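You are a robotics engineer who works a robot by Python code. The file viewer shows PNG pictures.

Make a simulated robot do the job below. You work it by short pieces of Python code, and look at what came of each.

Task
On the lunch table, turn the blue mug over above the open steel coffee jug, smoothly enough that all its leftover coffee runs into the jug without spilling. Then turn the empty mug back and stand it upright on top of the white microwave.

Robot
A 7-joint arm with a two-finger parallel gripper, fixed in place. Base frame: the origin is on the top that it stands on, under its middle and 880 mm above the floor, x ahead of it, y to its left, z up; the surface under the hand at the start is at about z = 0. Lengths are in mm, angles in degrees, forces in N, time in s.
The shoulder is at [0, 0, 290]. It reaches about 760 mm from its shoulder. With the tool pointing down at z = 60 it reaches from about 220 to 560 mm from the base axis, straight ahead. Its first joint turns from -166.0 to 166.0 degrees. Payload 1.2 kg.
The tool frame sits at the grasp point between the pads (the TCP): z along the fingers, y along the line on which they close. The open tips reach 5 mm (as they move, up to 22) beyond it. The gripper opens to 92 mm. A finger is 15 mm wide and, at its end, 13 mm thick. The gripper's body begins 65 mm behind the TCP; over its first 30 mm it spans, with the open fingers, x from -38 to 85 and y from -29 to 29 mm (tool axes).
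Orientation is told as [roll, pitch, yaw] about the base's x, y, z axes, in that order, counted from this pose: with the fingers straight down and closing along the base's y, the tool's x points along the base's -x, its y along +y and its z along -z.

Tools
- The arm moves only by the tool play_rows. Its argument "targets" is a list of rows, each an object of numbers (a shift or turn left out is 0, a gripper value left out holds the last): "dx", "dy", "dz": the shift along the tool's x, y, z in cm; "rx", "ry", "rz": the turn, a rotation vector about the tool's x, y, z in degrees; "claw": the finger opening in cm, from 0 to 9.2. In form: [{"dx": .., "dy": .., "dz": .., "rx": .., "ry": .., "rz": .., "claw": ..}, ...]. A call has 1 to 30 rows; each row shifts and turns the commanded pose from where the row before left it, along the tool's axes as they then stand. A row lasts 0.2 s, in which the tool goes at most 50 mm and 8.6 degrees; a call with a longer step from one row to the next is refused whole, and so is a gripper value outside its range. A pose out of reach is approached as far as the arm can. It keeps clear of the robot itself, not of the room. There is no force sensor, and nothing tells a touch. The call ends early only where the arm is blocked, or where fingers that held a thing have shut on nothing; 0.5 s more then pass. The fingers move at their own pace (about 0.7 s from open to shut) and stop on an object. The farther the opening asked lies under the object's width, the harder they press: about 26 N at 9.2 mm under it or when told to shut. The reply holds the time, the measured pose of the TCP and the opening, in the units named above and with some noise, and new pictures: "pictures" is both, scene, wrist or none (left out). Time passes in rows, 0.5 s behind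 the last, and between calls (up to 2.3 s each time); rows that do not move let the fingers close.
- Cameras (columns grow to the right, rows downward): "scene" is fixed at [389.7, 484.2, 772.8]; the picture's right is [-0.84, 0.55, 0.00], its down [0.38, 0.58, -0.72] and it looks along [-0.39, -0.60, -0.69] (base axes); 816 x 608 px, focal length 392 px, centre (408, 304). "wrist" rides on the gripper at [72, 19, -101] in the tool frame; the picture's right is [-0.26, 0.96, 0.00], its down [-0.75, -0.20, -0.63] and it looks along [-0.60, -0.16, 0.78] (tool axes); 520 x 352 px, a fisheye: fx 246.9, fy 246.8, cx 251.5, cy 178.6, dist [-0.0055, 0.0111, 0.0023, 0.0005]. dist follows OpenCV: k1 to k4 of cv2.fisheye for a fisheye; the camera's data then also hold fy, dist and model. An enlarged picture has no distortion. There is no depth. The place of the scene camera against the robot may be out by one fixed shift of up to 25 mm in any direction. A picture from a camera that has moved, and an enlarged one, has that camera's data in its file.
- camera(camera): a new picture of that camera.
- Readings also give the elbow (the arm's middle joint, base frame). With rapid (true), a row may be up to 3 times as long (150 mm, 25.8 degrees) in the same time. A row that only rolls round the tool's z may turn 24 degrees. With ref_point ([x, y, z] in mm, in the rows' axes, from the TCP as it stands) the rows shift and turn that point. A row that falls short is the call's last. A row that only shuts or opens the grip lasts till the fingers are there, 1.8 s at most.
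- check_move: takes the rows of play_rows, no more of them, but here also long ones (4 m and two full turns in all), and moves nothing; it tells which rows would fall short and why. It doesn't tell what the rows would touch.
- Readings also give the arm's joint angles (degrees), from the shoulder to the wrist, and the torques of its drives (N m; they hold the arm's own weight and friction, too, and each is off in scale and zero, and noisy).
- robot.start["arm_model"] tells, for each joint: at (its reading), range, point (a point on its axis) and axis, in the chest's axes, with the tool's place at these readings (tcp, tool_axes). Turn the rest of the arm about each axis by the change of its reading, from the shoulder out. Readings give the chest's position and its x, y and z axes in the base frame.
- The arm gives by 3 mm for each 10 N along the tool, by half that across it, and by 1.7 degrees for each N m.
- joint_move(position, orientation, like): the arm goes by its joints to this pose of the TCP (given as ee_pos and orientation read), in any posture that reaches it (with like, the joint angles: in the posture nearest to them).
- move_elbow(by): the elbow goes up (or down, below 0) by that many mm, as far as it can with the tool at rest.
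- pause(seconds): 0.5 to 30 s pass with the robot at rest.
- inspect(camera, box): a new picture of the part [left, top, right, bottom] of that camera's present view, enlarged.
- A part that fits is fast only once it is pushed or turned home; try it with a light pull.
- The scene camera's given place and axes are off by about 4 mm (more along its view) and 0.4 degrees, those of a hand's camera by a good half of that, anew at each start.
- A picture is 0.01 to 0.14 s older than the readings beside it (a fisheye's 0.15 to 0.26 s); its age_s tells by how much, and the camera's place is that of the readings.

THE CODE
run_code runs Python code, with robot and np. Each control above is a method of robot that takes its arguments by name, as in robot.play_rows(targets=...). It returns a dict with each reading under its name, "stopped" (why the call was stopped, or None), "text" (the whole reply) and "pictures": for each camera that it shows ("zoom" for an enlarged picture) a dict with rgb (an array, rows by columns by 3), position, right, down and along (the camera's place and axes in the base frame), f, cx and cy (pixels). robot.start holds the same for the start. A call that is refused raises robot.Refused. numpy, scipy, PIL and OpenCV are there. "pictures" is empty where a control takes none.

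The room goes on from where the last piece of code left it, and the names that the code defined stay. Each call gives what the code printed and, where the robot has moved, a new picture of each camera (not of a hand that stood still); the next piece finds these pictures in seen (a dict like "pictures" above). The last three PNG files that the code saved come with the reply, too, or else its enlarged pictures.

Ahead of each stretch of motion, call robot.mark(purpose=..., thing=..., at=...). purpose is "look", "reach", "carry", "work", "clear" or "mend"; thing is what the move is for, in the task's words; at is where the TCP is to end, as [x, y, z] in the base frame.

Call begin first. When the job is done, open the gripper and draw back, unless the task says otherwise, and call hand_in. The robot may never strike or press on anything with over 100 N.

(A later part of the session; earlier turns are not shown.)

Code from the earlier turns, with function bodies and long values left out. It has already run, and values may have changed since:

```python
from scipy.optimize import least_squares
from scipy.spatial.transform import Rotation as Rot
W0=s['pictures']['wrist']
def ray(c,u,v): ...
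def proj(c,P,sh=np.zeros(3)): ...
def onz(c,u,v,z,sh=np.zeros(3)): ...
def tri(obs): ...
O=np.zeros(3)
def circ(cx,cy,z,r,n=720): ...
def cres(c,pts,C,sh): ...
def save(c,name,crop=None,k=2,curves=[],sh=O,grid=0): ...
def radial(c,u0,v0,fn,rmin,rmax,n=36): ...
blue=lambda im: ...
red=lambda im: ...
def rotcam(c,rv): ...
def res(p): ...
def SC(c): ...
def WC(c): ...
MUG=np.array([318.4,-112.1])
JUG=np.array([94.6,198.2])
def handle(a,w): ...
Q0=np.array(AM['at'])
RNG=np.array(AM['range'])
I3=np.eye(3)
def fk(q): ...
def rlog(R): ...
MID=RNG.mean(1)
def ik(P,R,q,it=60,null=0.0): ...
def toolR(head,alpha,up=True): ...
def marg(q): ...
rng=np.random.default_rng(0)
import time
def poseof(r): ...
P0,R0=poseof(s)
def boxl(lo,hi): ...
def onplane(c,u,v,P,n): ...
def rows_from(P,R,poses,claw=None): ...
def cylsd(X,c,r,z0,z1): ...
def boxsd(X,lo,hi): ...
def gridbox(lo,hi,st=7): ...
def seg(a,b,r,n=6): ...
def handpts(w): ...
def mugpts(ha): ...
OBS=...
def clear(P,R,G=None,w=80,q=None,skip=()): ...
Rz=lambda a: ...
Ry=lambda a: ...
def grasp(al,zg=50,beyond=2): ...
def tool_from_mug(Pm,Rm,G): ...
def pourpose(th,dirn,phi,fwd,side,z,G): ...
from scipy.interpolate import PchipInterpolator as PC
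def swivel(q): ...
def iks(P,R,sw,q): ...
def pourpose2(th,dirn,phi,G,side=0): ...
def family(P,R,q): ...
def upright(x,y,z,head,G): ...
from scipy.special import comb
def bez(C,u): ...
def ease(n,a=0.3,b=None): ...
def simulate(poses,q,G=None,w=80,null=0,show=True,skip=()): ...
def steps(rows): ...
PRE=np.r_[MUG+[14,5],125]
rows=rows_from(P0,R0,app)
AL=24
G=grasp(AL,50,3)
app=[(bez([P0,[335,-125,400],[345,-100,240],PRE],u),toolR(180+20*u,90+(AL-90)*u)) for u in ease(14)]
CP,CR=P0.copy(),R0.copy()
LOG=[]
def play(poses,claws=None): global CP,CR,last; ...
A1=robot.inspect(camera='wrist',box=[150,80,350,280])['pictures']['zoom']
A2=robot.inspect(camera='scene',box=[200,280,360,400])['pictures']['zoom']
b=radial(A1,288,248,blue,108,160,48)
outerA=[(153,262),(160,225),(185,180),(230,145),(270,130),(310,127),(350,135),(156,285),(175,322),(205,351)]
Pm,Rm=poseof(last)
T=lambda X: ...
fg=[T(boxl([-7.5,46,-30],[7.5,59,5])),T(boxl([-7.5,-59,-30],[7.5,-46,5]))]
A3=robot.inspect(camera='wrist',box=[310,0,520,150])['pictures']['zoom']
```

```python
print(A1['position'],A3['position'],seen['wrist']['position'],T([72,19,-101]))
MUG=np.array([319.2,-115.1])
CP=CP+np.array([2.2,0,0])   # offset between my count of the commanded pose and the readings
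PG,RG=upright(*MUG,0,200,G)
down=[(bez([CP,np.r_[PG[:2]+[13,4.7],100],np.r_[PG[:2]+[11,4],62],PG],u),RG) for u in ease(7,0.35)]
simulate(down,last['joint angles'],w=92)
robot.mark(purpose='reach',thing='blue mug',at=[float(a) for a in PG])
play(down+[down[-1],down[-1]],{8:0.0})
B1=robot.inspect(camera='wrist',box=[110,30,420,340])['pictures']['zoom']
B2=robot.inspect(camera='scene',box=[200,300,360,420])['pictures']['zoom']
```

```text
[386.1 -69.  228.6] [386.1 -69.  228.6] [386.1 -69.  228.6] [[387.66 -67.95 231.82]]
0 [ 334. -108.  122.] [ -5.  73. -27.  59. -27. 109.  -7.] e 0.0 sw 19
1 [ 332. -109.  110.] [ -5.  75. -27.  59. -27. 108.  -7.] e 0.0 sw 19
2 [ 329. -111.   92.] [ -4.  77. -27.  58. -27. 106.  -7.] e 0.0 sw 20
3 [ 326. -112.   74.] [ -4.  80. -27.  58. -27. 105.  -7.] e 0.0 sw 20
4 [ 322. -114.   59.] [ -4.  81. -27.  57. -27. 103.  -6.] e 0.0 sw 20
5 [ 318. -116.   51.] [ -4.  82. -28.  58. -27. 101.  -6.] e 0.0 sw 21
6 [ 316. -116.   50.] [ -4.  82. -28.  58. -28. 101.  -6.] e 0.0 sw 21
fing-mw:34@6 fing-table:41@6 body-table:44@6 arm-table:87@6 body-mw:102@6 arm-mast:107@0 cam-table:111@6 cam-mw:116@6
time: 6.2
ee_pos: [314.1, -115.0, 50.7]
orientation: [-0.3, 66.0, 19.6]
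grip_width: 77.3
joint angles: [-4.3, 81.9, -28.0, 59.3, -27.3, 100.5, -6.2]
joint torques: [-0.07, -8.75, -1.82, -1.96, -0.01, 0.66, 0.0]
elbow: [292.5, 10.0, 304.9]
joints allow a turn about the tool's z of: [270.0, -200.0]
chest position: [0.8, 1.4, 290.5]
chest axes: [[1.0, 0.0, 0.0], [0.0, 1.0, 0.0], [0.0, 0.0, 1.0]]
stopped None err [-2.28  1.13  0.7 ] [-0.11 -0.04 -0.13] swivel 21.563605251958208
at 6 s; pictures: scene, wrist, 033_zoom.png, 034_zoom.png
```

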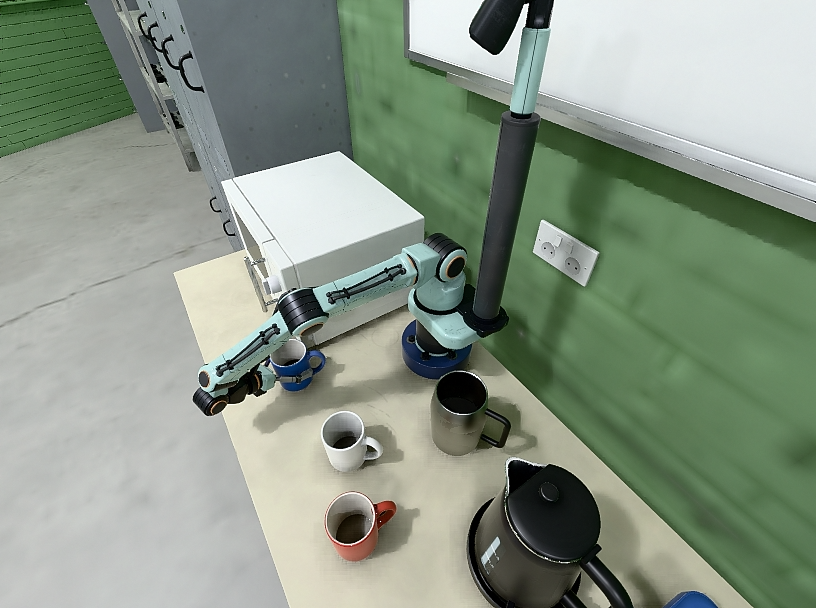

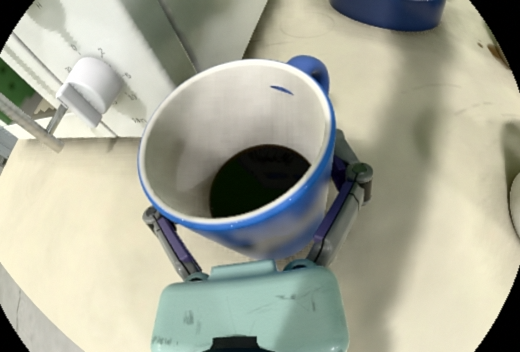

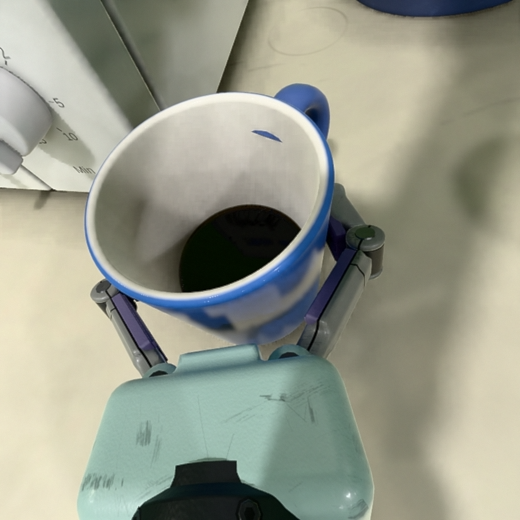

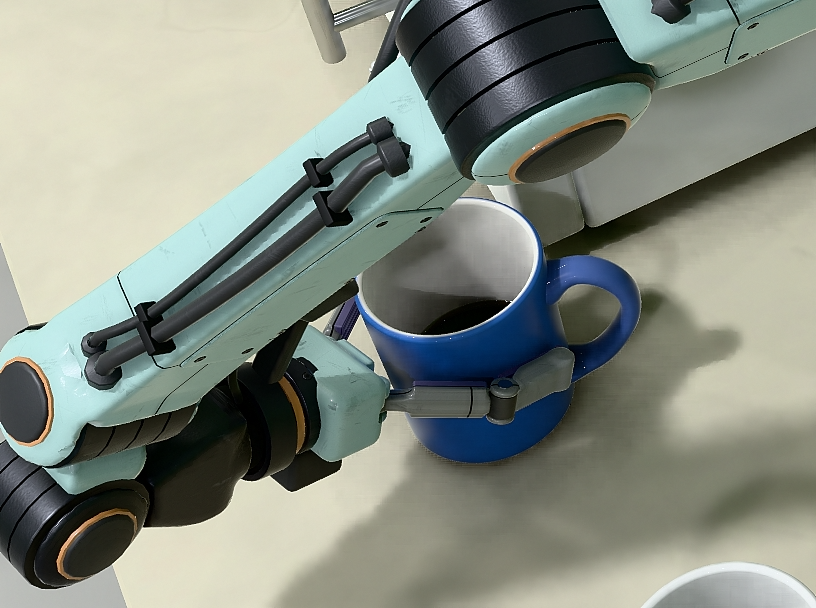

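```python
CP=CP+np.array([-1.6,0.5,0.2])
# camera axes in the tool frame, averaged from the pictures so far
obs=[(W0,R0),(A1,poseof(LOG[0][1])[1]),(B1,poseof(LOG[1][1])[1])]
CAX=Rot.from_matrix([R.T@np.stack([c['right'],c['down'],c['along']],1) for c,R in obs]).mean().as_matrix();print(CAX.T)
def TC(c,P=O,R=I3):
    d=dict(c);A=R@CAX;d['right'],d['down'],d['along']=A.T;d['position']=P+R@np.array([72,19,-101.]);return d
def mug_in_hand(c,u0,v0,rmin,rmax):
    b=radial(c,u0,v0,blue,rmin,rmax,60);cc=TC(c,O,toolR(0,AL))
    def ff(q):
        C=circ(0,0,0,37.7,120)@Rot.from_rotvec(np.radians([q[3],q[4],0])).as_matrix().T+q[:3];return np.r_[cres(cc,b,C,O)*5,q[3:]*0.3]
    f=least_squares(ff,[-3,0,43,0,0],loss='cauchy');print('rim rel. TCP (heading frame), tilt',f.x,len(b),np.median(np.abs(f.fun))/5);return f.x
m=mug_in_hand(B1,210,198,80,150)
def carry_path(n,dirn,phi,th_end):
    Pe,Re=pourpose2(th_end,dirn,phi,G);out=[]
    for u in ease(n,0.3,0.3):
        P=bez([CP,CP+[0,0,95],[300,-10,215],[235,215,225],Pe+[55,8,3],Pe],u)
        sm=u*u*(3-2*u);h=200+(dirn-phi-200)*sm;k=np.clip((u-0.6)/0.4,0,1);th=th_end*k*k*(3-2*k)
        Rm=Rz(h+phi)@Ry(th)@Rz(-phi);out.append((P,Rm@G[1].T))
    return out
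car=carry_path(22,260,70,0);qs=simulate(car,last['joint angles'],G,skip=[('mug','table')]);print(steps(rows_from(CP,CR,car)))
TH=[0,20,40,50,60,70,80,90,105,120,135,150,165]
qs2=simulate([pourpose2(th,260,70,G) for th in TH+TH[::-1][1:]],qs[-1],G)
```

```text
[[-0.26  0.97 -0.  ]
 [-0.75 -0.2  -0.63]
 [-0.6  -0.16  0.78]]
rim rel. TCP (heading frame), tilt [-2.72  0.7  41.45  0.09  0.39] 38 0.033444611161043275
0 [ 315. -116.   51.] [ -5.  82. -28.  60. -28. 101.  -6.] e 0.0 sw 22
1 [ 315. -115.   57.] [ -5.  81. -28.  60. -28. 101.  -6.] e 0.0 sw 22
2 [ 315. -114.   69.] [ -5.  79. -29.  62. -28. 101.  -6.] e 0.0 sw 22
3 [ 314. -109.   87.] [ -7.  76. -29.  65. -29. 102.  -6.] e 0.0 sw 22
4 [312. -97. 108.] [ -8.  72. -29.  68. -29. 103.  -5.] e 0.0 sw 21
5 [307. -78. 130.] [-10.  67. -27.  72. -28. 104.  -4.] e 0.0 sw 20
6 [301. -52. 150.] [-12.  63. -24.  76. -25. 106.  -3.] e 0.0 sw 16
7 [292. -20. 167.] [-13.  58. -19.  80. -21. 107.  -1.] e 0.0 sw 12
8 [282.  15. 182.] [-14.  54. -12.  83. -15. 109.   1.] e 0.0 sw 7
9 [269.  52. 193.] [-14.  51.  -3.  85.  -7. 109.   3.] e 0.0 sw 1
10 [253.  89. 202.] [-13.  49.   7.  87.   1. 110.   4.] e 0.0 sw -5
11 [237. 125. 209.] [-12.  49.  17.  88.  10. 109.   5.] e 0.0 sw -11
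12 [218. 158. 213.] [-11.  50.  27.  89.  20. 107.   6.] e 0.0 sw -17
13 [199. 187. 216.] [-10.  51.  37.  90.  28. 105.   8.] e 0.0 sw -24
14 [179. 210. 217.] [ -9.  54.  46.  90.  36. 102.   9.] e 0.0 sw -30
15 [158. 227. 217.] [-7. 57. 56. 92. 44. 98. 10.] e 0.0 sw -38
16 [139. 238. 216.] [-6. 62. 65. 94. 50. 93. 13.] e 0.0 sw -46
17 [123. 243. 215.] [-4. 66. 72. 97. 54. 88. 16.] e 0.0 sw -53
18 [111. 244. 215.] [-3. 69. 77. 99. 56. 85. 19.] e 0.0 sw -58
19 [104. 243. 214.] [ -2.  71.  80. 101.  56.  83.  21.] e 0.0 sw -62
20 [100. 243. 214.] [ -1.  72.  81. 101.  57.  82.  23.] e 0.0 sw -63
21 [100. 243. 214.] [ -1.  72.  82. 102.  57.  81.  23.] e 0.0 sw -64
mug-jug:15@21 mug-mw:31@0 fing-mw:32@0 fing-table:40@0 fing-kettle:42@18 mug-mugs:43@8 body-table:45@0 fing-jug:54@21
(np.float64(41.26220209666222), np.float64(0.924068451709099))
0 [100. 243. 214.] [ -1.  72.  82. 102.  57.  81.  23.] e 0.0 sw -64
1 [102. 256. 221.] [  5.  75.  90. 106.  51.  72.  18.] e 0.0 sw -72
2 [103. 264. 216.] [ 11.  78.  94. 113.  43.  61.  10.] e 0.0 sw -78
3 [104. 266. 210.] [ 15.  81.  94. 116.  40.  56.   4.] e 0.0 sw -80
4 [104. 266. 206.] [ 18.  83.  94. 120.  36.  51.  -3.] e 0.0 sw -82
5 [103. 264. 208.] [ 22.  85.  94. 123.  33.  48.  -9.] e 0.0 sw -84
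6 [103. 260. 211.] [ 26.  88.  94. 127.  30.  45. -17.] e 0.0 sw -86
7 [102. 254. 215.] [ 30.  91.  93. 129.  27.  43. -25.] e 0.0 sw -89
8 [100. 243. 225.] [ 36.  95.  91. 133.  23.  42. -37.] e 0.0 sw -92
9 [ 97. 228. 232.] [ 42. 100.  88. 135.  19.  44. -50.] e 0.0 sw -96
10 [ 94. 210. 238.] [ 47. 104.  85. 136.  17.  48. -64.] e 0.0 sw -99
11 [ 91. 191. 243.] [ 51. 108.  81. 136.  14.  54. -78.] e 0.0 sw -101
12 [ 88. 175. 244.] [ 53. 111.  77. 135.  13.  61. -93.] e 0.0 sw -103
13 [ 91. 191. 243.] [ 51. 108.  81. 136.  15.  54. -78.] e 0.0 sw -101
14 [ 94. 210. 238.] [ 47. 105.  85. 136.  17.  48. -64.] e 0.0 sw -99
15 [ 97. 228. 232.] [ 42. 100.  89. 135.  20.  44. -50.] e 0.0 sw -96
16 [100. 243. 225.] [ 36.  96.  92. 133.  23.  42. -37.] e 0.0 sw -93
17 [102. 254. 215.] [ 30.  91.  93. 129.  27.  43. -25.] e 0.0 sw -89
18 [103. 260. 211.] [ 26.  88.  94. 127.  30.  45. -17.] e 0.0 sw -87
19 [103. 264. 208.] [ 22.  86.  94. 123.  33.  48.  -9.] e 0.0 sw -84
20 [104. 266. 206.] [ 18.  83.  94. 120.  36.  51.  -3.] e 0.0 sw -82
21 [104. 266. 210.] [ 15.  81.  94. 116.  40.  56.   4.] e 0.0 sw -80
22 [103. 264. 216.] [ 11.  78.  94. 113.  43.  61.  10.] e 0.0 sw -78
23 [102. 256. 221.] [  5.  75.  90. 106.  51.  72.  18.] e 0.0 sw -72
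24 [100. 243. 214.] [ -1.  72.  82. 102.  57.  81.  22.] e 0.0 sw -64
arm-mw:-78@12 fing-jug:8@4 mug-jug:12@1 mug-kettle:20@3 cam-jug:34@12 mug-bracket:35@12 cam-bracket:40@11 fing-kettle:42@1
at 6 s; pictures: none, as the robot has not moved
```

```python
print(simulate(app,Q0,w=92,show=False)[-1].round(1),LOG[0][1]['joint angles'])
QG=np.array(last['joint angles'])
sst=lambda k:(lambda c:c*c*(3-2*c))(np.clip(k,0,1))
def make(par,n=16,TH=(40,50,60,70,80,90,105,120,135,150,165)):
    phi,d0,d1,h1,h2,x1,x2,z1,th_end,u0=par
    Pe,Re=pourpose2(th_end,d0,phi,G);out=[]
    for u in ease(n,0.3,0.3):
        P=bez([CP,CP+[0,0,85],[x1,-10,z1],[x2,200,220],Pe+[55,0,3],Pe],u)
        h=bez([200,200,h1,h2,d0-phi],u);th=th_end*np.clip((u-u0)/(1-u0),0,1)**1.5
        out.append((P,Rz(h+phi)@Ry(th)@Rz(-phi)@G[1].T))
    return out,[pourpose2(th,d0+(d1-d0)*sst((th-th_end)/(165-th_end)),phi,G) for th in TH if th>th_end]
def armclear(q):
    ps=fk(q)[2];A=np.vstack([seg(ps[1]*0.6+ps[3]*0.4,ps[3],50,7),seg(ps[3],ps[4],45,8),seg(ps[4],ps[5],43,3)])
    return [(OBS[k](A[:,:3])-A[:,3]).min() for k in('mw','mugs','kettle')]
def quick(par):
    a,b=make(par);q=QG;mm=99;ac=[];me=0;qs=[]
    for P,R in a+b:
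        q,e=ik(P,R,q,12);mm=min(mm,marg(q));me=max(me,e);ac.append(armclear(q));qs.append(q)
    return np.min(ac,0),mm,me,qs[len(a)-1],qs[-1]
t0=time.time();RES=[]
while time.time()-t0<40:
    phi=rng.uniform(50,90);d0=rng.uniform(200,285)
    par=[phi,d0,rng.uniform(max(255,d0),295),rng.uniform(140,220),rng.uniform(120,220),rng.uniform(150,330),rng.uniform(180,280),rng.uniform(140,230),rng.uniform(20,42),rng.uniform(0.25,0.7)]
    c,mm,me,qa,qb=quick(par);RES.append((min(c[0],c[1]+15,c[2]+15,mm*15) if me<1 else -999,par,c,mm,qa,qb))
RES.sort(key=lambda a:-a[0]);print(len(RES))
for r in RES[:20]:print(round(r[0]),np.round(r[1],1),r[2].round(0),round(r[3]),r[4].round(0),r[5].round(0),round(swivel(r[5])))
```

```text
fing-mw:51@9 arm-mast:58@0 fing-table:116@13 body-mw:117@8 body-table:119@13 cam-mw:124@10 fing-mugs:125@13 arm-mw:131@13
[ -4.6  72.7 -26.7  60.  -29.  109.3  -5.6] [-4.8, 73.0, -27.0, 59.6, -27.2, 109.3, -7.3]
1509
70 [ 52.3 283.8 285.2 148.3 203.7 162.5 212.1 159.8  25.4   0.4] [77. 55. 68.] 14 [-28.  44.  45.  99.  -6.  92.  19.] [ 22.  71.  38. 127. -65.  64. -72.] -51
66 [ 52.9 284.1 286.6 191.9 177.2 151.9 250.4 179.1  23.    0.3] [70. 51. 65.] 14 [-29.  45.  45.  99.  -4.  93.  19.] [ 23.  73.  40. 125. -64.  66. -70.] -53
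63 [ 51.4 283.1 289.6 144.1 186.  167.4 190.6 176.2  34.6   0.6] [63. 49. 77.] 14 [-24.  43.  48. 102.  -5.  86.  11.] [ 23.  74.  43. 124. -62.  68. -69.] -56
49 [ 85.  266.8 290.7 174.6 138.7 308.7 251.8 186.1  22.5   0.5] [ 49.  35. 128.] 5 [ 10.  85.  96. 112.  48.  65.  27.] [ 21. 110.  82. 111.   4.  97. -76.] -101
46 [ 86.1 268.6 293.2 182.3 190.  304.7 243.6 193.6  23.    0.5] [ 58.  31. 125.] 6 [ 10.  84.  95. 112.  45.  66.  27.] [ 18. 111.  82. 110.   1.  99. -71.] -102
46 [ 57.8 280.4 285.5 153.  213.5 178.3 229.  143.6  20.9   0.4] [46. 44. 63.] 14 [-22.  49.  52.  99.   1.  92.  24.] [ 25.  78.  46. 124. -57.  70. -68.] -61
45 [ 83.5 266.4 294.2 163.1 179.2 310.8 182.3 214.1  37.9   0.5] [ 49.  30. 133.] 7 [ 14.  83.  92. 115.  34.  61.  19.] [ 19. 110.  81. 110.  -4.  98. -68.] -102
44 [ 84.4 279.1 289.3 160.3 201.9 298.1 245.3 227.9  28.9   0.4] [45. 29. 97.] 5 [  4.  78.  88. 108.  41.  73.  16.] [ 22. 110.  80. 112.  -5.  95. -69.] -101
44 [ 79.3 279.9 292.9 211.  126.9 274.1 276.2 210.2  31.9   0.7] [44. 41. 89.] 6 [  0.  76.  89. 106.  49.  74.   4.] [ 22. 108.  81. 112.   4.  95. -78.] -99
44 [ 83.1 276.1 292.1 168.4 166.8 312.4 233.7 178.8  27.2   0.5] [ 50.  29. 102.] 6 [  5.  76.  88. 108.  39.  72.  19.] [ 21. 110.  80. 111.  -7.  97. -66.] -101
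43 [ 78.  266.4 294.8 141.9 146.9 316.4 229.3 194.9  39.5   0.3] [ 43.  37. 126.] 5 [ 11.  80.  91. 113.  36.  63.  14.] [ 22. 108.  80. 112.  -2.  95. -73.] -99
42 [ 50.9 282.4 295.  149.9 166.  174.5 221.4 204.9  23.6   0.7] [42. 43. 67.] 14 [-30.  44.  45.  99.   5.  93.  10.] [ 25.  79.  50. 121. -56.  73. -66.] -64
42 [ 81.6 269.2 291.1 185.8 186.7 324.9 278.6 140.2  41.9   0.6] [ 42.  33. 125.] 5 [ 12.  82.  90. 114.  34.  63.  13.] [ 22. 109.  79. 112.  -4.  95. -71.] -100
42 [ 88.6 268.3 286.7 207.7 163.2 273.5 254.9 180.3  34.5   0.5] [ 43.  27. 134.] 7 [ 15.  87.  94. 115.  37.  61.  23.] [ 21. 111.  80. 112.  -3.  96. -69.] -102
40 [ 87.2 273.8 293.1 210.2 216.6 250.1 201.8 220.   27.2   0.6] [ 63.  25. 105.] 5 [  9.  81.  91. 111.  39.  68.  24.] [ 18. 113.  82. 109.  -6. 100. -63.] -104
40 [ 59.1 278.9 292.2 205.6 124.2 153.8 187.1 171.   27.2   0.6] [40. 32. 73.] 14 [-17.  50.  56. 102.  -1.  87.  23.] [ 23.  83.  52. 119. -59.  76. -59.] -68
40 [ 85.8 265.1 287.5 183.6 173.4 294.9 253.8 172.1  27.5   0.4] [ 40.  29. 135.] 7 [ 14.  84.  94. 114.  38.  63.  29.] [ 22. 110.  80. 112.  -3.  95. -70.] -101
40 [ 89.5 271.6 294.3 172.9 150.4 327.6 191.3 183.6  32.6   0.7] [ 61.  25. 117.] 4 [ 13.  86.  93. 114.  38.  63.  23.] [ 16. 114.  84. 108.  -3. 102. -64.] -106
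40 [ 83.2 282.1 294.1 211.6 201.3 260.6 249.3 225.1  34.2   0.3] [58. 25. 89.] 7 [  3.  75.  84. 108.  34.  74.  13.] [ 19. 111.  80. 110. -11.  98. -61.] -103
39 [ 84.8 275.4 291.3 153.7 191.8 236.3 265.1 227.   36.3   0.4] [ 52.  24. 110.] 7 [  9.  79.  87. 111.  31.  68.  18.] [ 20. 111.  80. 111. -11.  97. -62.] -103
at 6 s; pictures: none, as the robot has not moved
```

```python
def track(poses,q,w=np.ones(7),pull=0.0):
    qs=[];me=0
    for P,R in poses:
        q=np.array(q,float)
        for k in range(12):
            p_,r_,ps,ax=fk(q);e=np.r_[(P-p_)/250,rlog(R@r_.T)]
            if np.linalg.norm(e)<3e-4:break
            J=np.vstack([np.cross(ax,p_-ps).T/250,ax.T]);Ji=(w[:,None]*J.T)@np.linalg.inv((J*w)@J.T+1e-5*np.eye(6))
            dq=np.degrees(Ji@e)*(1/(3-k) if k<2 else 1)
            if k==0 and pull:g=-pull*(q-MID);dq+=g-Ji@(J@g)
            q=np.clip(q+dq,RNG[:,0],RNG[:,1])
        me=max(me,np.linalg.norm(e));qs.append(q)
    return qs,me
W1=np.array([1,1,1,1,0.8,1,1.]);W2=np.array([1,1,1,1,1.2,1,1.])
for w,pl in((np.ones(7),0),(W1,0),(np.ones(7),0.005)):print(track(app,Q0,w,pl)[0][-1].round(1))
def full(par,show=False):
    a,b=make(par,14,(45,60,75,90,110,130,150,165));sc=999;info=[]
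    for w in(W1,W2):
        qs,me=track(a+b,QG,w);c=np.min([armclear(q) for q in qs[10:]],0);mm=min(map(marg,qs))
        sc=min(sc,c[0]*0.5,c[1]*0.7,c[2]*0.7,mm*4) if me<1e-3 else -99;info.append((c.round(0),round(mm),round(swivel(qs[-1]))))
    if sc<20:return sc,info
    worst={}
    for i,(P,R) in enumerate(a[4:]+b):
        for k,v in clear(P,R,G).items():
            if k in(('mug','jug'),('fing','jug')):
                if i>=9:continue
                v+=15
            if v<worst.get(k,(999,))[0]:worst[k]=(v,i+4)
    ww=sorted(worst.items(),key=lambda a:a[1][0])[:4]
    return min(sc,ww[0][1][0]),info+[' '.join(f'{a}-{b}:{v:.0f}@{i}' for (a,b),(v,i) in ww)]
zl=PC([0,20,40,60,75,90,120,165,180],[260,253,229,200,189,181,180,190,193])
t0=time.time();RES=[]
while time.time()-t0<50:
    phi=rng.uniform(25,65);d0=rng.uniform(235,290)
    par=[phi,d0,rng.uniform(max(265,d0),295),rng.uniform(160,220),rng.uniform(160,230),rng.uniform(130,280),rng.uniform(170,260),rng.uniform(160,230),rng.uniform(20,42),rng.uniform(0.35,0.7)]
    RES.append((*full(par),par))
RES.sort(key=lambda a:-a[0]);print(len(RES))
for r in RES[:14]:print(round(r[0]),np.round(r[2],1),r[1])
```

```text
[ -4.9  72.7 -27.1  60.2 -28.2 109.   -6.7]
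[ -5.6  72.8 -28.1  60.5 -26.3 108.6  -9. ]
[ -5.1  72.7 -27.4  60.2 -27.8 108.9  -7.2]
1039
28 [ 45.1 286.1 287.9 196.5 176.9 233.  195.8 211.2  29.2   0.4] [(array([60., 60., 80.]), 12, -53), (array([74., 60., 80.]), 13, -49), 'mug-jug:28@12 body-kettle:28@11 mug-kettle:31@15 mug-bracket:37@21']
28 [ 41.9 281.5 286.5 197.3 162.7 145.7 253.7 200.2  28.6   0.4] [(array([73., 64., 83.]), 11, -46), (array([84., 64., 83.]), 11, -42), 'mug-kettle:28@15 mug-jug:28@12 body-kettle:29@11 mug-bracket:36@21']
27 [ 42.2 285.8 291.8 173.5 210.3 251.3 204.3 209.4  30.4   0.4] [(array([80., 61., 80.]), 11, -49), (array([93., 61., 80.]), 11, -44), 'mug-jug:27@11 body-kettle:28@11 mug-kettle:31@15 mug-bracket:38@21']
27 [ 39.7 280.7 292.4 195.4 165.2 142.1 234.2 221.1  29.7   0.6] [(array([82., 63., 84.]), 13, -47), (array([93., 63., 84.]), 13, -43), 'body-kettle:27@11 mug-kettle:28@15 mug-jug:28@12 mug-bracket:38@21']
27 [ 40.7 281.8 286.1 197.8 205.9 263.9 196.6 191.3  29.6   0.4] [(array([75., 66., 81.]), 10, -44), (array([86., 66., 81.]), 10, -41), 'body-kettle:27@11 mug-kettle:28@15 mug-jug:28@11 mug-mugs:36@5']
27 [ 38.1 285.2 287.4 193.  180.9 132.3 230.9 226.5  32.1   0.4] [(array([93., 69., 87.]), 10, -36), (array([103.,  69.,  87.]), 8, -32), 'mug-jug:27@11 body-kettle:29@13 mug-kettle:30@15 mug-bracket:37@21']
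26 [ 40.9 285.8 287.3 209.  176.  144.2 223.4 211.   32.1   0.5] [(array([90., 65., 85.]), 12, -40), (array([100.,  65.,  85.]), 10, -36), 'mug-jug:26@11 body-kettle:29@13 mug-kettle:31@15 mug-bracket:37@21']
26 [ 41.2 289.1 289.4 175.9 198.  209.3 212.  203.2  26.9   0.5] [(array([95., 63., 75.]), 13, -40), (array([108.,  63.,  75.]), 7, -35), 'body-kettle:26@13 mug-jug:28@12 mug-kettle:34@15 mug-bracket:37@21']
26 [ 44.7 289.4 291.2 207.6 166.7 177.7 254.4 210.6  25.7   0.4] [(array([73., 58., 75.]), 12, -51), (array([89., 57., 75.]), 12, -47), 'body-kettle:26@13 mug-jug:29@12 mug-kettle:34@15 mug-bracket:38@21']
26 [ 39.5 285.3 287.8 179.8 211.6 209.  196.1 213.   32.9   0.5] [(array([91., 66., 79.]), 11, -39), (array([101.,  66.,  79.]), 9, -34), 'mug-jug:26@11 body-kettle:28@10 mug-kettle:30@15 mug-bracket:37@21']
26 [ 42.1 286.1 287.8 194.1 178.5 139.6 246.4 206.6  33.    0.4] [(array([87., 63., 86.]), 13, -43), (array([100.,  63.,  86.]), 11, -38), 'mug-jug:26@11 body-kettle:30@13 mug-kettle:31@15 mug-bracket:37@21']
26 [ 38.7 283.  286.4 203.9 164.6 165.5 220.4 223.4  33.6   0.7] [(array([78., 69., 83.]), 9, -43), (array([87., 69., 83.]), 9, -39), 'mug-jug:26@11 body-kettle:27@11 mug-kettle:29@15 mug-bracket:37@21']
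26 [ 40.3 285.1 290.  187.2 196.9 274.1 214.  171.   29.    0.5] [(array([83., 64., 81.]), 11, -44), (array([95., 64., 81.]), 11, -40), 'mug-jug:26@8 body-kettle:27@11 mug-mugs:28@5 mug-kettle:30@15']
26 [ 31.7 280.  292.5 163.3 204.4 251.6 211.  219.4  35.8   0.5] [(array([91., 71., 89.]), 8, -37), (array([98., 71., 89.]), 8, -34), 'mug-jug:26@10 mug-kettle:27@15 body-kettle:31@11 mug-bracket:38@21']
at 6 s; pictures: none, as the robot has not moved
```

```python
G=grasp(AL,50.5,2.7);PHI,DIRN=45,285
def pourpose(th,dirn,phi,fwd,side,z,G):
    Rm=Rz(dirn)@Ry(th)@Rz(-phi);lip=Rz(phi)@np.array([37.5,0,92]);L=np.r_[JUG,z]+Rz(dirn)@np.array([fwd,side,0])
    return tool_from_mug(L-Rm@lip,Rm,G)
fw=PC([0,30,60,100,130,170,180],[-14,-12,-10,-10,-7,-3,-3])
zl=PC([0,15,28,45,60,75,90,120,170,180],[258,255,246,217,195,182,175,174,180,181])
TH_END=28
THS=[31,37,44.5,51.5,57,61,64,66.7,69.3,71.9,74.5,77.1,79.7,82.4,85.2,88.2,91.6,95.6,100.5,106.5,113.5,121.5,129.7,137.9,146,153.8,160.6,165.8,169,170]
car,pour=make([PHI,DIRN,DIRN,198,205,250,195,210,TH_END,0.45],21,THS)
qs=simulate(car,QG,G,skip=[('mug','table')]);print(steps(rows_from(CP,CR,car)))
qs,_=track(car,QG);print(qs[-1])
qs2=simulate(pour,qs[-1],G);print(steps(rows_from(*car[-1],pour)))
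print([round(min(v for k,v in clear(P,R,G).items() if k[1]=='jug')) for P,R in pour])
print(robot.check_move(targets=rows_from(CP,CR,car[2::2]+pour[1::2]))['text'])
```

```text
0 [ 315. -116.   51.] [ -5.  82. -28.  60. -28. 101.  -6.] e 0.0 sw 22
1 [ 315. -115.   57.] [ -5.  81. -28.  61. -28. 101.  -6.] e 0.0 sw 22
2 [ 313. -113.   70.] [ -6.  79. -29.  63. -28. 101.  -6.] e 0.0 sw 22
3 [ 310. -107.   87.] [ -7.  75. -30.  67. -29. 101.  -6.] e 0.0 sw 23
4 [303. -94. 108.] [-10.  71. -31.  72. -30. 100.  -5.] e 0.0 sw 23
5 [293. -72. 130.] [-13.  66. -30.  78. -30. 100.  -3.] e 0.0 sw 22
6 [279. -43. 150.] [-17.  60. -28.  84. -29. 101.  -1.] e 0.0 sw 19
7 [264.  -9. 168.] [-20.  55. -24.  89. -25. 102.   2.] e 0.0 sw 15
8 [248.  28. 183.] [-21.  50. -16.  94. -20. 103.   5.] e 0.0 sw 9
9 [230.  67. 195.] [-21.  46.  -5.  96. -13. 104.   7.] e 0.0 sw 2
10 [212. 105. 204.] [-19.  44.   8.  98.  -5. 104.   9.] e 0.0 sw -6
11 [193. 142. 212.] [-18.  43.  20.  98.   2. 103.  11.] e 0.0 sw -13
12 [174. 176. 218.] [-18.  44.  29.  97.   6. 102.  12.] e 0.0 sw -19
13 [155. 205. 222.] [-19.  45.  36.  96.   9. 100.  13.] e 0.0 sw -23
14 [136. 228. 224.] [-22.  45.  40.  96.   9.  98.  13.] e 0.0 sw -26
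15 [118. 244. 226.] [-26.  44.  41.  96.   8.  97.  12.] e 0.0 sw -26
16 [102. 253. 226.] [-30.  43.  41.  96.   5.  95.  10.] e 0.0 sw -26
17 [ 89. 257. 227.] [-33.  41.  40.  97.   3.  94.   8.] e 0.0 sw -25
18 [ 81. 258. 226.] [-35.  40.  39.  98.   2.  93.   6.] e 0.0 sw -24
19 [ 77. 259. 226.] [-36.  39.  39.  99.   1.  93.   5.] e 0.0 sw -24
20 [ 76. 259. 226.] [-36.  39.  39.  99.   1.  92.   5.] e 0.0 sw -24
mug-jug:15@18 body-kettle:27@17 mug-mw:30@0 fing-mw:32@0 arm-mast:36@20 mug-kettle:38@17 fing-table:40@0 mug-mugs:42@8
(np.float64(44.35792554469128), np.float64(6.871564895639454))
[-36.16  39.33  38.51  98.73   0.27  92.47   5.22]
0 [ 76. 259. 225.] [-34.  39.  40. 100.  -1.  90.   4.] e 0.0 sw -24
1 [ 76. 260. 220.] [-30.  38.  43. 103.  -3.  85.   2.] e 0.0 sw -25
2 [ 76. 261. 213.] [-26.  37.  45. 106.  -6.  79.  -1.] e 0.0 sw -26
3 [ 76. 260. 209.] [-21.  36.  46. 110. -10.  74.  -4.] e 0.0 sw -27
4 [ 76. 260. 206.] [-18.  35.  47. 113. -13.  69.  -6.] e 0.0 sw -27
5 [ 76. 259. 205.] [-16.  35.  47. 114. -15.  67.  -8.] e 0.0 sw -27
6 [ 76. 258. 205.] [-14.  34.  47. 116. -17.  65. -10.] e 0.0 sw -27
7 [ 77. 258. 205.] [-12.  34.  48. 117. -18.  63. -12.] e 0.0 sw -27
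8 [ 77. 257. 205.] [-10.  34.  48. 118. -20.  61. -13.] e 0.0 sw -27
9 [ 77. 256. 205.] [ -9.  34.  48. 119. -21.  60. -15.] e 0.0 sw -27
10 [ 77. 255. 206.] [ -7.  33.  48. 120. -23.  58. -17.] e 0.0 sw -27
11 [ 78. 254. 206.] [ -6.  33.  48. 121. -24.  57. -18.] e 0.0 sw -27
12 [ 78. 253. 207.] [ -4.  33.  48. 123. -26.  55. -20.] e 0.0 sw -27
13 [ 78. 252. 207.] [ -3.  33.  48. 124. -27.  54. -22.] e 0.0 sw -27
14 [ 79. 250. 208.] [ -1.  33.  48. 125. -29.  53. -24.] e 0.0 sw -27
15 [ 79. 249. 210.] [  1.  33.  47. 126. -30.  51. -27.] e 0.0 sw -27
16 [ 80. 246. 212.] [  2.  33.  47. 127. -32.  50. -29.] e 0.0 sw -27
17 [ 80. 244. 214.] [  5.  34.  47. 128. -34.  49. -32.] e 0.0 sw -28
18 [ 81. 241. 217.] [  7.  35.  46. 130. -37.  48. -36.] e 0.0 sw -29
19 [ 83. 236. 220.] [ 10.  36.  45. 131. -40.  47. -41.] e 0.0 sw -30
20 [ 84. 230. 223.] [ 13.  39.  44. 133. -43.  46. -48.] e 0.0 sw -31
21 [ 86. 222. 226.] [ 16.  42.  42. 134. -46.  47. -55.] e 0.0 sw -33
22 [ 89. 213. 228.] [ 18.  46.  40. 134. -48.  48. -62.] e 0.0 sw -35
23 [ 91. 205. 230.] [ 20.  51.  38. 134. -51.  50. -68.] e 0.0 sw -38
24 [ 93. 196. 231.] [ 22.  56.  37. 134. -53.  52. -74.] e 0.0 sw -40
25 [ 95. 188. 231.] [ 23.  62.  35. 132. -56.  55. -79.] e 0.0 sw -43
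26 [ 97. 182. 230.] [ 24.  67.  34. 131. -58.  58. -82.] e 0.0 sw -45
27 [ 98. 177. 228.] [ 24.  71.  34. 130. -60.  60. -84.] e 0.0 sw -48
28 [ 99. 175. 227.] [ 24.  73.  34. 129. -61.  61. -85.] e 0.0 sw -49
29 [ 99. 174. 227.] [ 24.  74.  34. 128. -62.  62. -86.] e 0.0 sw -50
fing-jug:13@9 mug-jug:16@0 mug-bracket:27@29 body-kettle:31@0 mug-kettle:33@4 cam-jug:33@29 arm-mugs:35@29 body-mugs:35@29
(np.float64(8.88225441755777), np.float64(8.20000000000001))
[16, 19, 19, 18, 17, 16, 15, 14, 13, 13, 13, 13, 13, 14, 15, 16, 18, 20, 23, 22, 22, 22, 22, 23, 25, 26, 27, 28, 28, 29]
every row is in reach
at 6 s; pictures: scene, wrist
```

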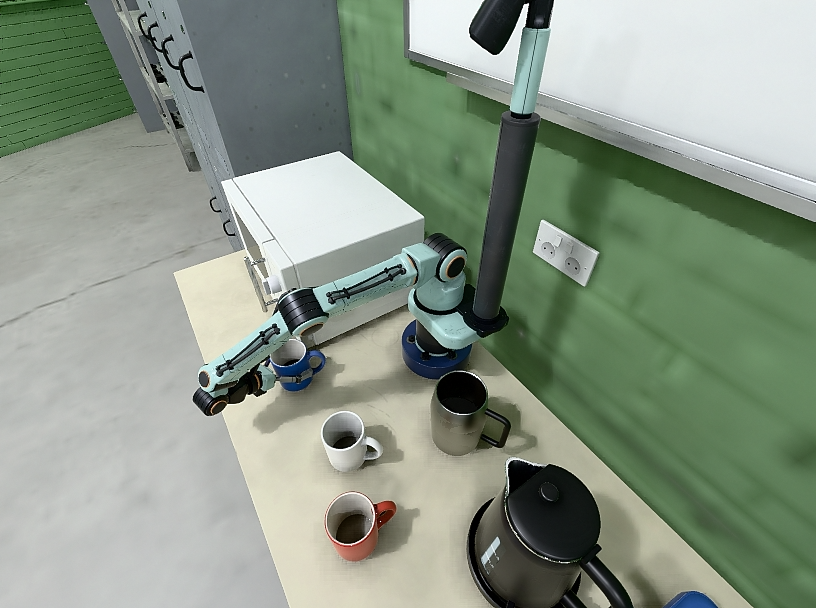

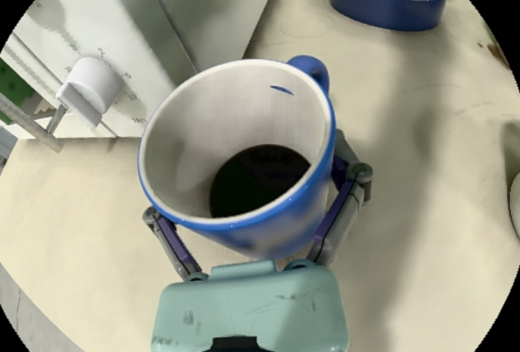

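```python
robot.mark(purpose='carry',thing='blue mug',at=[float(a) for a in car[-1][0]])
play(car)
C1=robot.inspect(camera='wrist',box=[110,30,420,340])['pictures']['zoom']
m=mug_in_hand(C1,210,198,80,150)
C2=robot.inspect(camera='scene',box=[350,310,550,480])['pictures']['zoom']
C3=robot.inspect(camera='wrist',box=[50,20,300,270])['pictures']['zoom']
cv=[circ(*JUG,148.3,46.2),circ(*JUG,2,50.3),circ(0,0,0,84.9)]
save(C3,'a.png',k=2,curves=cv);save(SC(C2),'b.png',k=1,curves=cv[:1])
```

```text
time: 10.8
ee_pos: [78.2, 258.6, 225.5]
orientation: [26.8, 42.3, 82.3]
grip_width: 77.3
joint angles: [-36.3, 39.4, 38.4, 98.7, 0.7, 92.5, 4.7]
joint torques: [-0.34, -7.62, 1.67, -2.91, -0.35, 0.98, -0.05]
elbow: [151.7, 132.4, 497.2]
joints allow a turn about the tool's z of: [260.0, -280.0]
chest position: [0.8, 1.4, 290.5]
chest axes: [[1.0, 0.0, 0.0], [0.0, 1.0, 0.0], [0.0, 0.0, 1.0]]
stopped None err [ 1.76  0.   -0.57] [-0.09  0.15  0.02] swivel -23.445656394186543
rim rel. TCP (heading frame), tilt [-2.71  0.7  41.64  0.1  -0.63] 45 0.03275959936089134
at 11 s; pictures: scene, wrist, a.png, b.png
```

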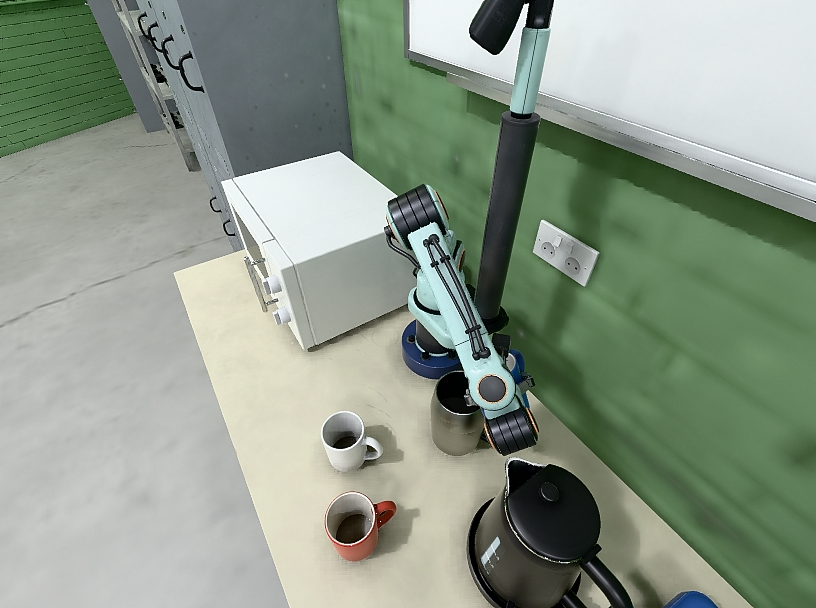

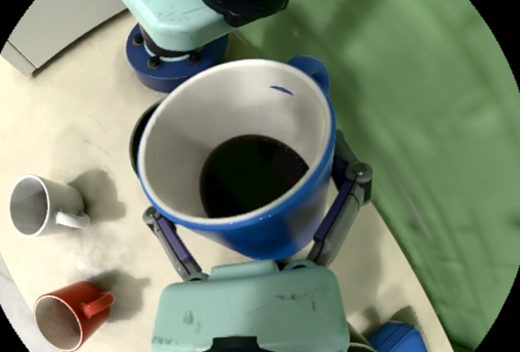

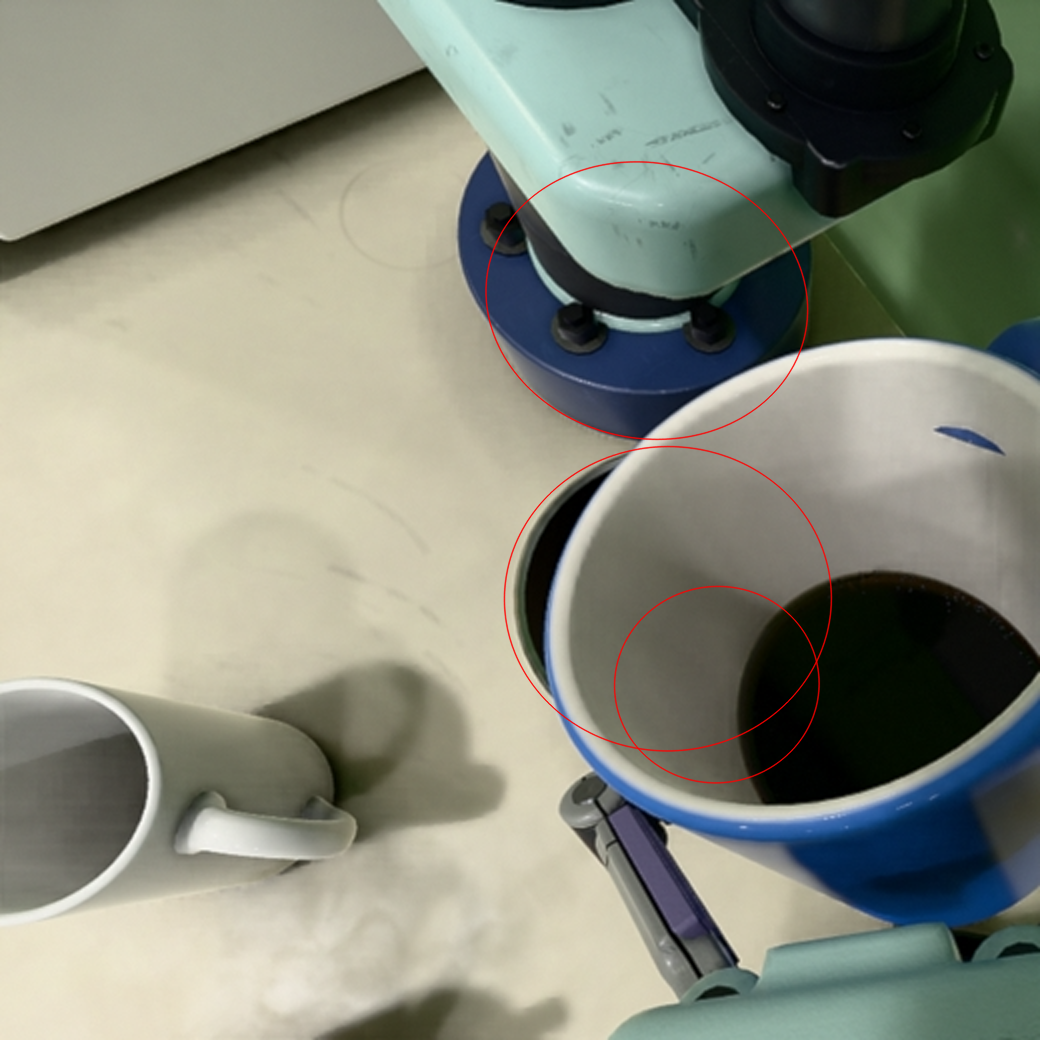

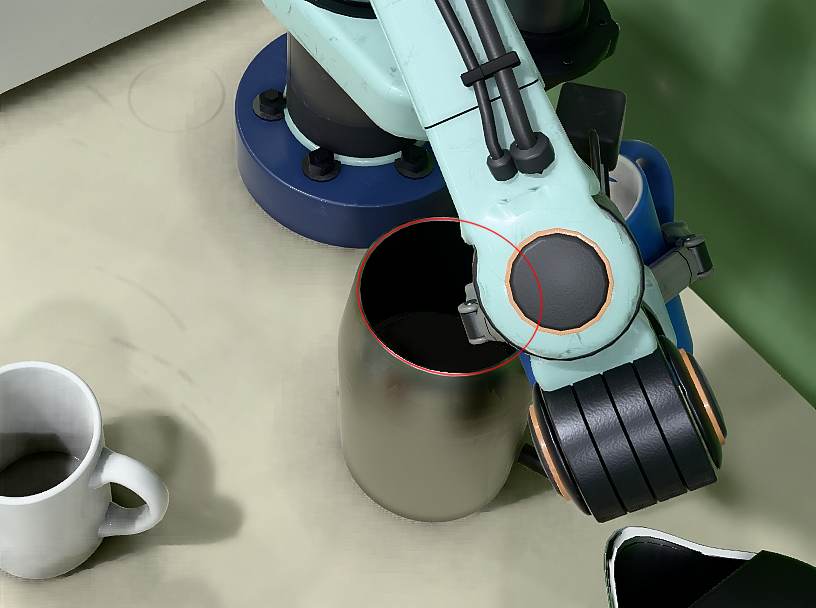

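```python
jr=[(612,463),(580,480),(550,507),(528,545),(519,590),(521,630),(533,668)]
for cc in (C3,TC(C3,CP,CR),TC(C3,*poseof(last))):
    f=least_squares(lambda q:np.r_[cres(cc,jr,circ(q[0],q[1],q[2],46.2,120),O),(q-[*JUG,148.3])/4],[*JUG,148.3]);print(f.x)
corr=np.array([-3.0,0,0])
pour2=[(P+corr*sst((i+1)/5),R) for i,(P,R) in enumerate(pour)]
robot.mark(purpose='work',thing='blue mug, turned over above the steel coffee jug',at=[float(a) for a in pour2[-1][0]])
play(pour2)
D1=robot.inspect(camera='wrist',box=[110,30,420,340])['pictures']['zoom']
m=mug_in_hand(D1,210,198,80,150)
D2=robot.inspect(camera='scene',box=[350,310,550,480])['pictures']['zoom']
D3=robot.inspect(camera='wrist',box=[20,0,340,260])['pictures']['zoom']
```

```text
[112.54 272.96 269.45]
[113.39 273.89 271.06]
[115.18 273.84 270.5 ]
time: 17.1
ee_pos: [97.1, 172.9, 226.3]
orientation: [156.9, -71.4, -8.6]
grip_width: 77.3
joint angles: [22.8, 73.3, 31.8, 128.7, -63.5, 61.3, -86.1]
joint torques: [0.43, -4.9, 3.13, 1.16, -1.38, 0.16, 0.08]
elbow: [269.5, -94.5, 350.1]
joints allow a turn about the tool's z of: [270.0, -80.0]
chest position: [0.8, 1.4, 290.5]
chest axes: [[1.0, 0.0, 0.0], [0.0, 1.0, 0.0], [0.0, 0.0, 1.0]]
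stopped None err [ 0.91 -0.81 -0.75] [ 0.04  0.33 -0.21] swivel -47.85233253872462
rim rel. TCP (heading frame), tilt [-3.28  0.62 42.73 -0.15 -1.38] 35 0.029227508203744156
at 17 s; pictures: scene, wrist, 046_zoom.png, 047_zoom.png, 048_zoom.png
```

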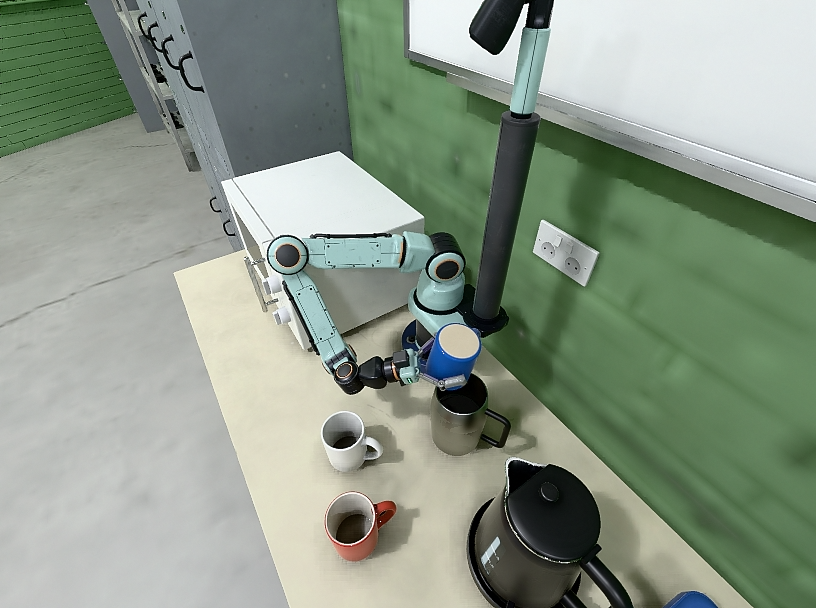

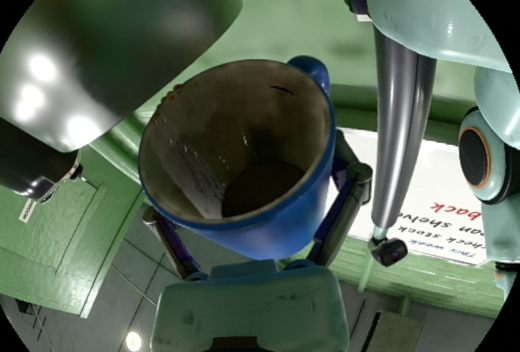

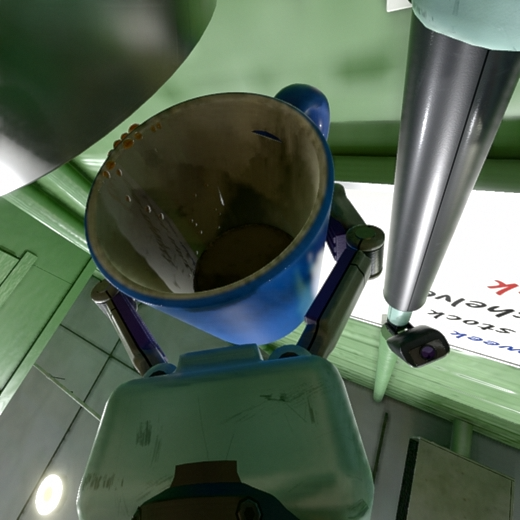

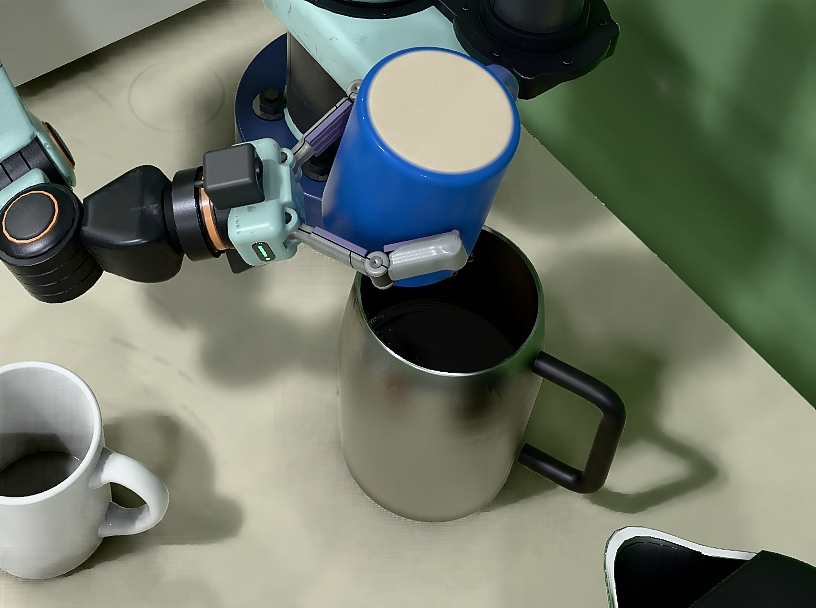

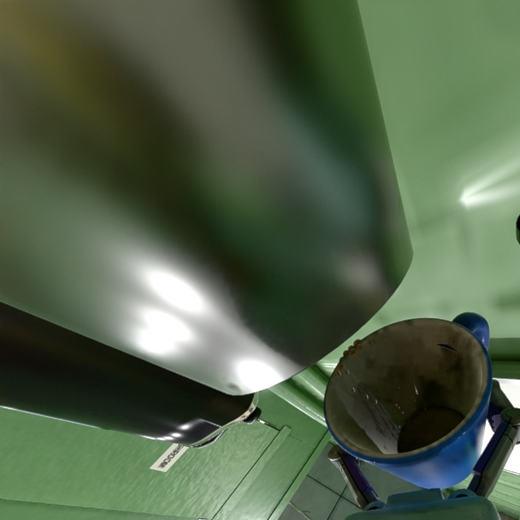

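```python
last=robot.pause(seconds=1.5);print(last['text'])
E1=robot.inspect(camera='wrist',box=[110,30,420,340])['pictures']['zoom'];m=mug_in_hand(E1,210,198,80,150)
E2=robot.inspect(camera='wrist',box=[130,45,340,235])['pictures']['zoom']
QP=np.array(last['joint angles'])
PLACE=np.array([160,-285.]);HEAD=240
PH,RH=upright(*PLACE,263.5+18,HEAD,G)
THB=[168,163,155.5,147.2,138.9,130.6,122.3,114,105.7,97.4,89.1,80.8,72.5,64.2,55.9,47.6]
back=[(lambda a:(a[0]+corr+[0,0,8*sst((150-th)/90)],a[1]))(pourpose2(th,DIRN,PHI,G)) for th in THB]
Pb=back[-1][0];TH2=[39.3,31,23,15.5,9,4,1,0,0,0,0,0,0,0]
for u,th in zip(ease(14,0.25,0.32),TH2):
    back.append((bez([Pb,Pb+[45,-15,25],[245,170,205],[190,-10,345],[172,-205,410],PH],u),Rz(DIRN)@Ry(th)@Rz(-PHI)@G[1].T))
qs=simulate(back,QP,G);print(steps(rows_from(CP,CR,back)));print(track(back,QP)[0][-1])
print([round(np.linalg.norm(a[0]-b[0])) for a,b in zip(back,back[1:])])
```

```text
time: 18.6
ee_pos: [97.1, 173.0, 226.4]
orientation: [156.8, -71.4, -8.5]
grip_width: 77.3
joint angles: [22.8, 73.3, 31.8, 128.7, -63.5, 61.3, -86.1]
joint torques: [-0.04, -5.36, 2.76, 1.48, -1.29, 0.1, 0.03]
elbow: [269.5, -94.5, 350.1]
chest position: [0.8, 1.4, 290.5]
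chest axes: [[1.0, 0.0, 0.0], [0.0, 1.0, 0.0], [0.0, 0.0, 1.0]]
rim rel. TCP (heading frame), tilt [-3.34  0.59 42.79 -0.08 -1.42] 35 0.03372682631470725
0 [ 96. 175. 228.] [ 23.  71.  32. 130. -63.  60. -86.] e 0.0 sw -47
1 [ 95. 180. 229.] [ 22.  67.  32. 131. -61.  58. -84.] e 0.0 sw -44
2 [ 93. 187. 231.] [ 21.  62.  33. 133. -58.  55. -80.] e 0.0 sw -41
3 [ 90. 195. 231.] [ 20.  56.  34. 134. -56.  52. -75.] e 0.0 sw -39
4 [ 88. 204. 230.] [ 19.  51.  36. 135. -53.  49. -69.] e 0.0 sw -36
5 [ 86. 212. 229.] [ 17.  46.  38. 135. -51.  47. -63.] e 0.0 sw -34
6 [ 84. 221. 228.] [ 14.  41.  40. 134. -48.  46. -55.] e 0.0 sw -31
7 [ 81. 229. 226.] [ 11.  37.  42. 133. -45.  46. -47.] e 0.0 sw -29
8 [ 79. 236. 224.] [  8.  34.  43. 131. -42.  47. -40.] e 0.0 sw -28
9 [ 78. 243. 220.] [  4.  32.  45. 129. -38.  48. -32.] e 0.0 sw -26
10 [ 76. 248. 216.] [ -0.  31.  46. 126. -34.  51. -25.] e 0.0 sw -26
11 [ 75. 252. 214.] [ -5.  31.  46. 123. -30.  55. -19.] e 0.0 sw -25
12 [ 74. 256. 213.] [ -9.  32.  47. 120. -25.  60. -13.] e 0.0 sw -25
13 [ 73. 258. 213.] [-14.  33.  47. 116. -21.  65.  -7.] e 0.0 sw -26
14 [ 73. 260. 214.] [-19.  34.  46. 112. -16.  71.  -3.] e 0.0 sw -26
15 [ 73. 261. 219.] [-24.  35.  45. 108. -12.  78.   2.] e 0.0 sw -26
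16 [ 75. 260. 220.] [-29.  37.  42. 104.  -7.  84.   4.] e 0.0 sw -25
17 [ 88. 254. 225.] [-34.  38.  37. 100.  -4.  91.   4.] e 0.0 sw -22
18 [114. 238. 230.] [-40.  38.  25.  97.  -4.  98.   2.] e 0.0 sw -16
19 [143. 206. 238.] [-48.  36.   8.  97. -10. 103.   0.] e 0.0 sw -6
20 [167. 162. 251.] [-56.  34. -13. 100. -23. 106.   3.] e 0.0 sw 4
21 [183. 106. 272.] [-65.  34. -38. 105. -47. 107.  12.] e 0.0 sw 15
22 [189.  41. 297.] [-67.  36. -57. 110. -84. 110.  34.] e 0.0 sw 24
23 [188. -31. 324.] [-65.  34. -69. 109. -84. 115.  24.] e 43.0 sw 28
24 [ 182. -104.  347.] [-58.  36. -82. 102. -84. 115.   6.] e 93.7 sw 36
25 [ 174. -175.  360.] [-38.  36. -80.  89. -84. 115.  -7.] e 132.2 sw 37
26 [ 166. -233.  358.] [-15.  37. -69.  76. -84. 115. -14.] e 154.6 sw 32
27 [ 161. -269.  346.] [  1.  41. -60.  66. -84. 115. -16.] e 166.8 sw 28
28 [ 159. -284.  335.] [  8.  43. -56.  62. -84. 115. -17.] e 172.7 sw 26
29 [ 159. -287.  332.] [  9.  44. -55.  61. -84. 115. -17.] e 174.0 sw 25
arm-mast:11@21 mug-jug:13@17 mug-mw:18@29 fing-jug:20@11 mug-bracket:26@0 body-kettle:33@17 cam-jug:33@0 mug-kettle:34@14
(np.float64(77.23104450220268), np.float64(8.30000000000002))
[ 12.47  37.6  -23.82 100.74 -84.   115.    70.86]
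[5, 7, 9, 9, 9, 9, 9, 8, 7, 7, 5, 4, 3, 2, 5, 3, 14, 31, 44, 52, 61, 70, 76, 77, 73, 58, 38, 19, 4]
at 19 s; pictures: scene, wrist, 051_zoom.png, 052_zoom.png
```

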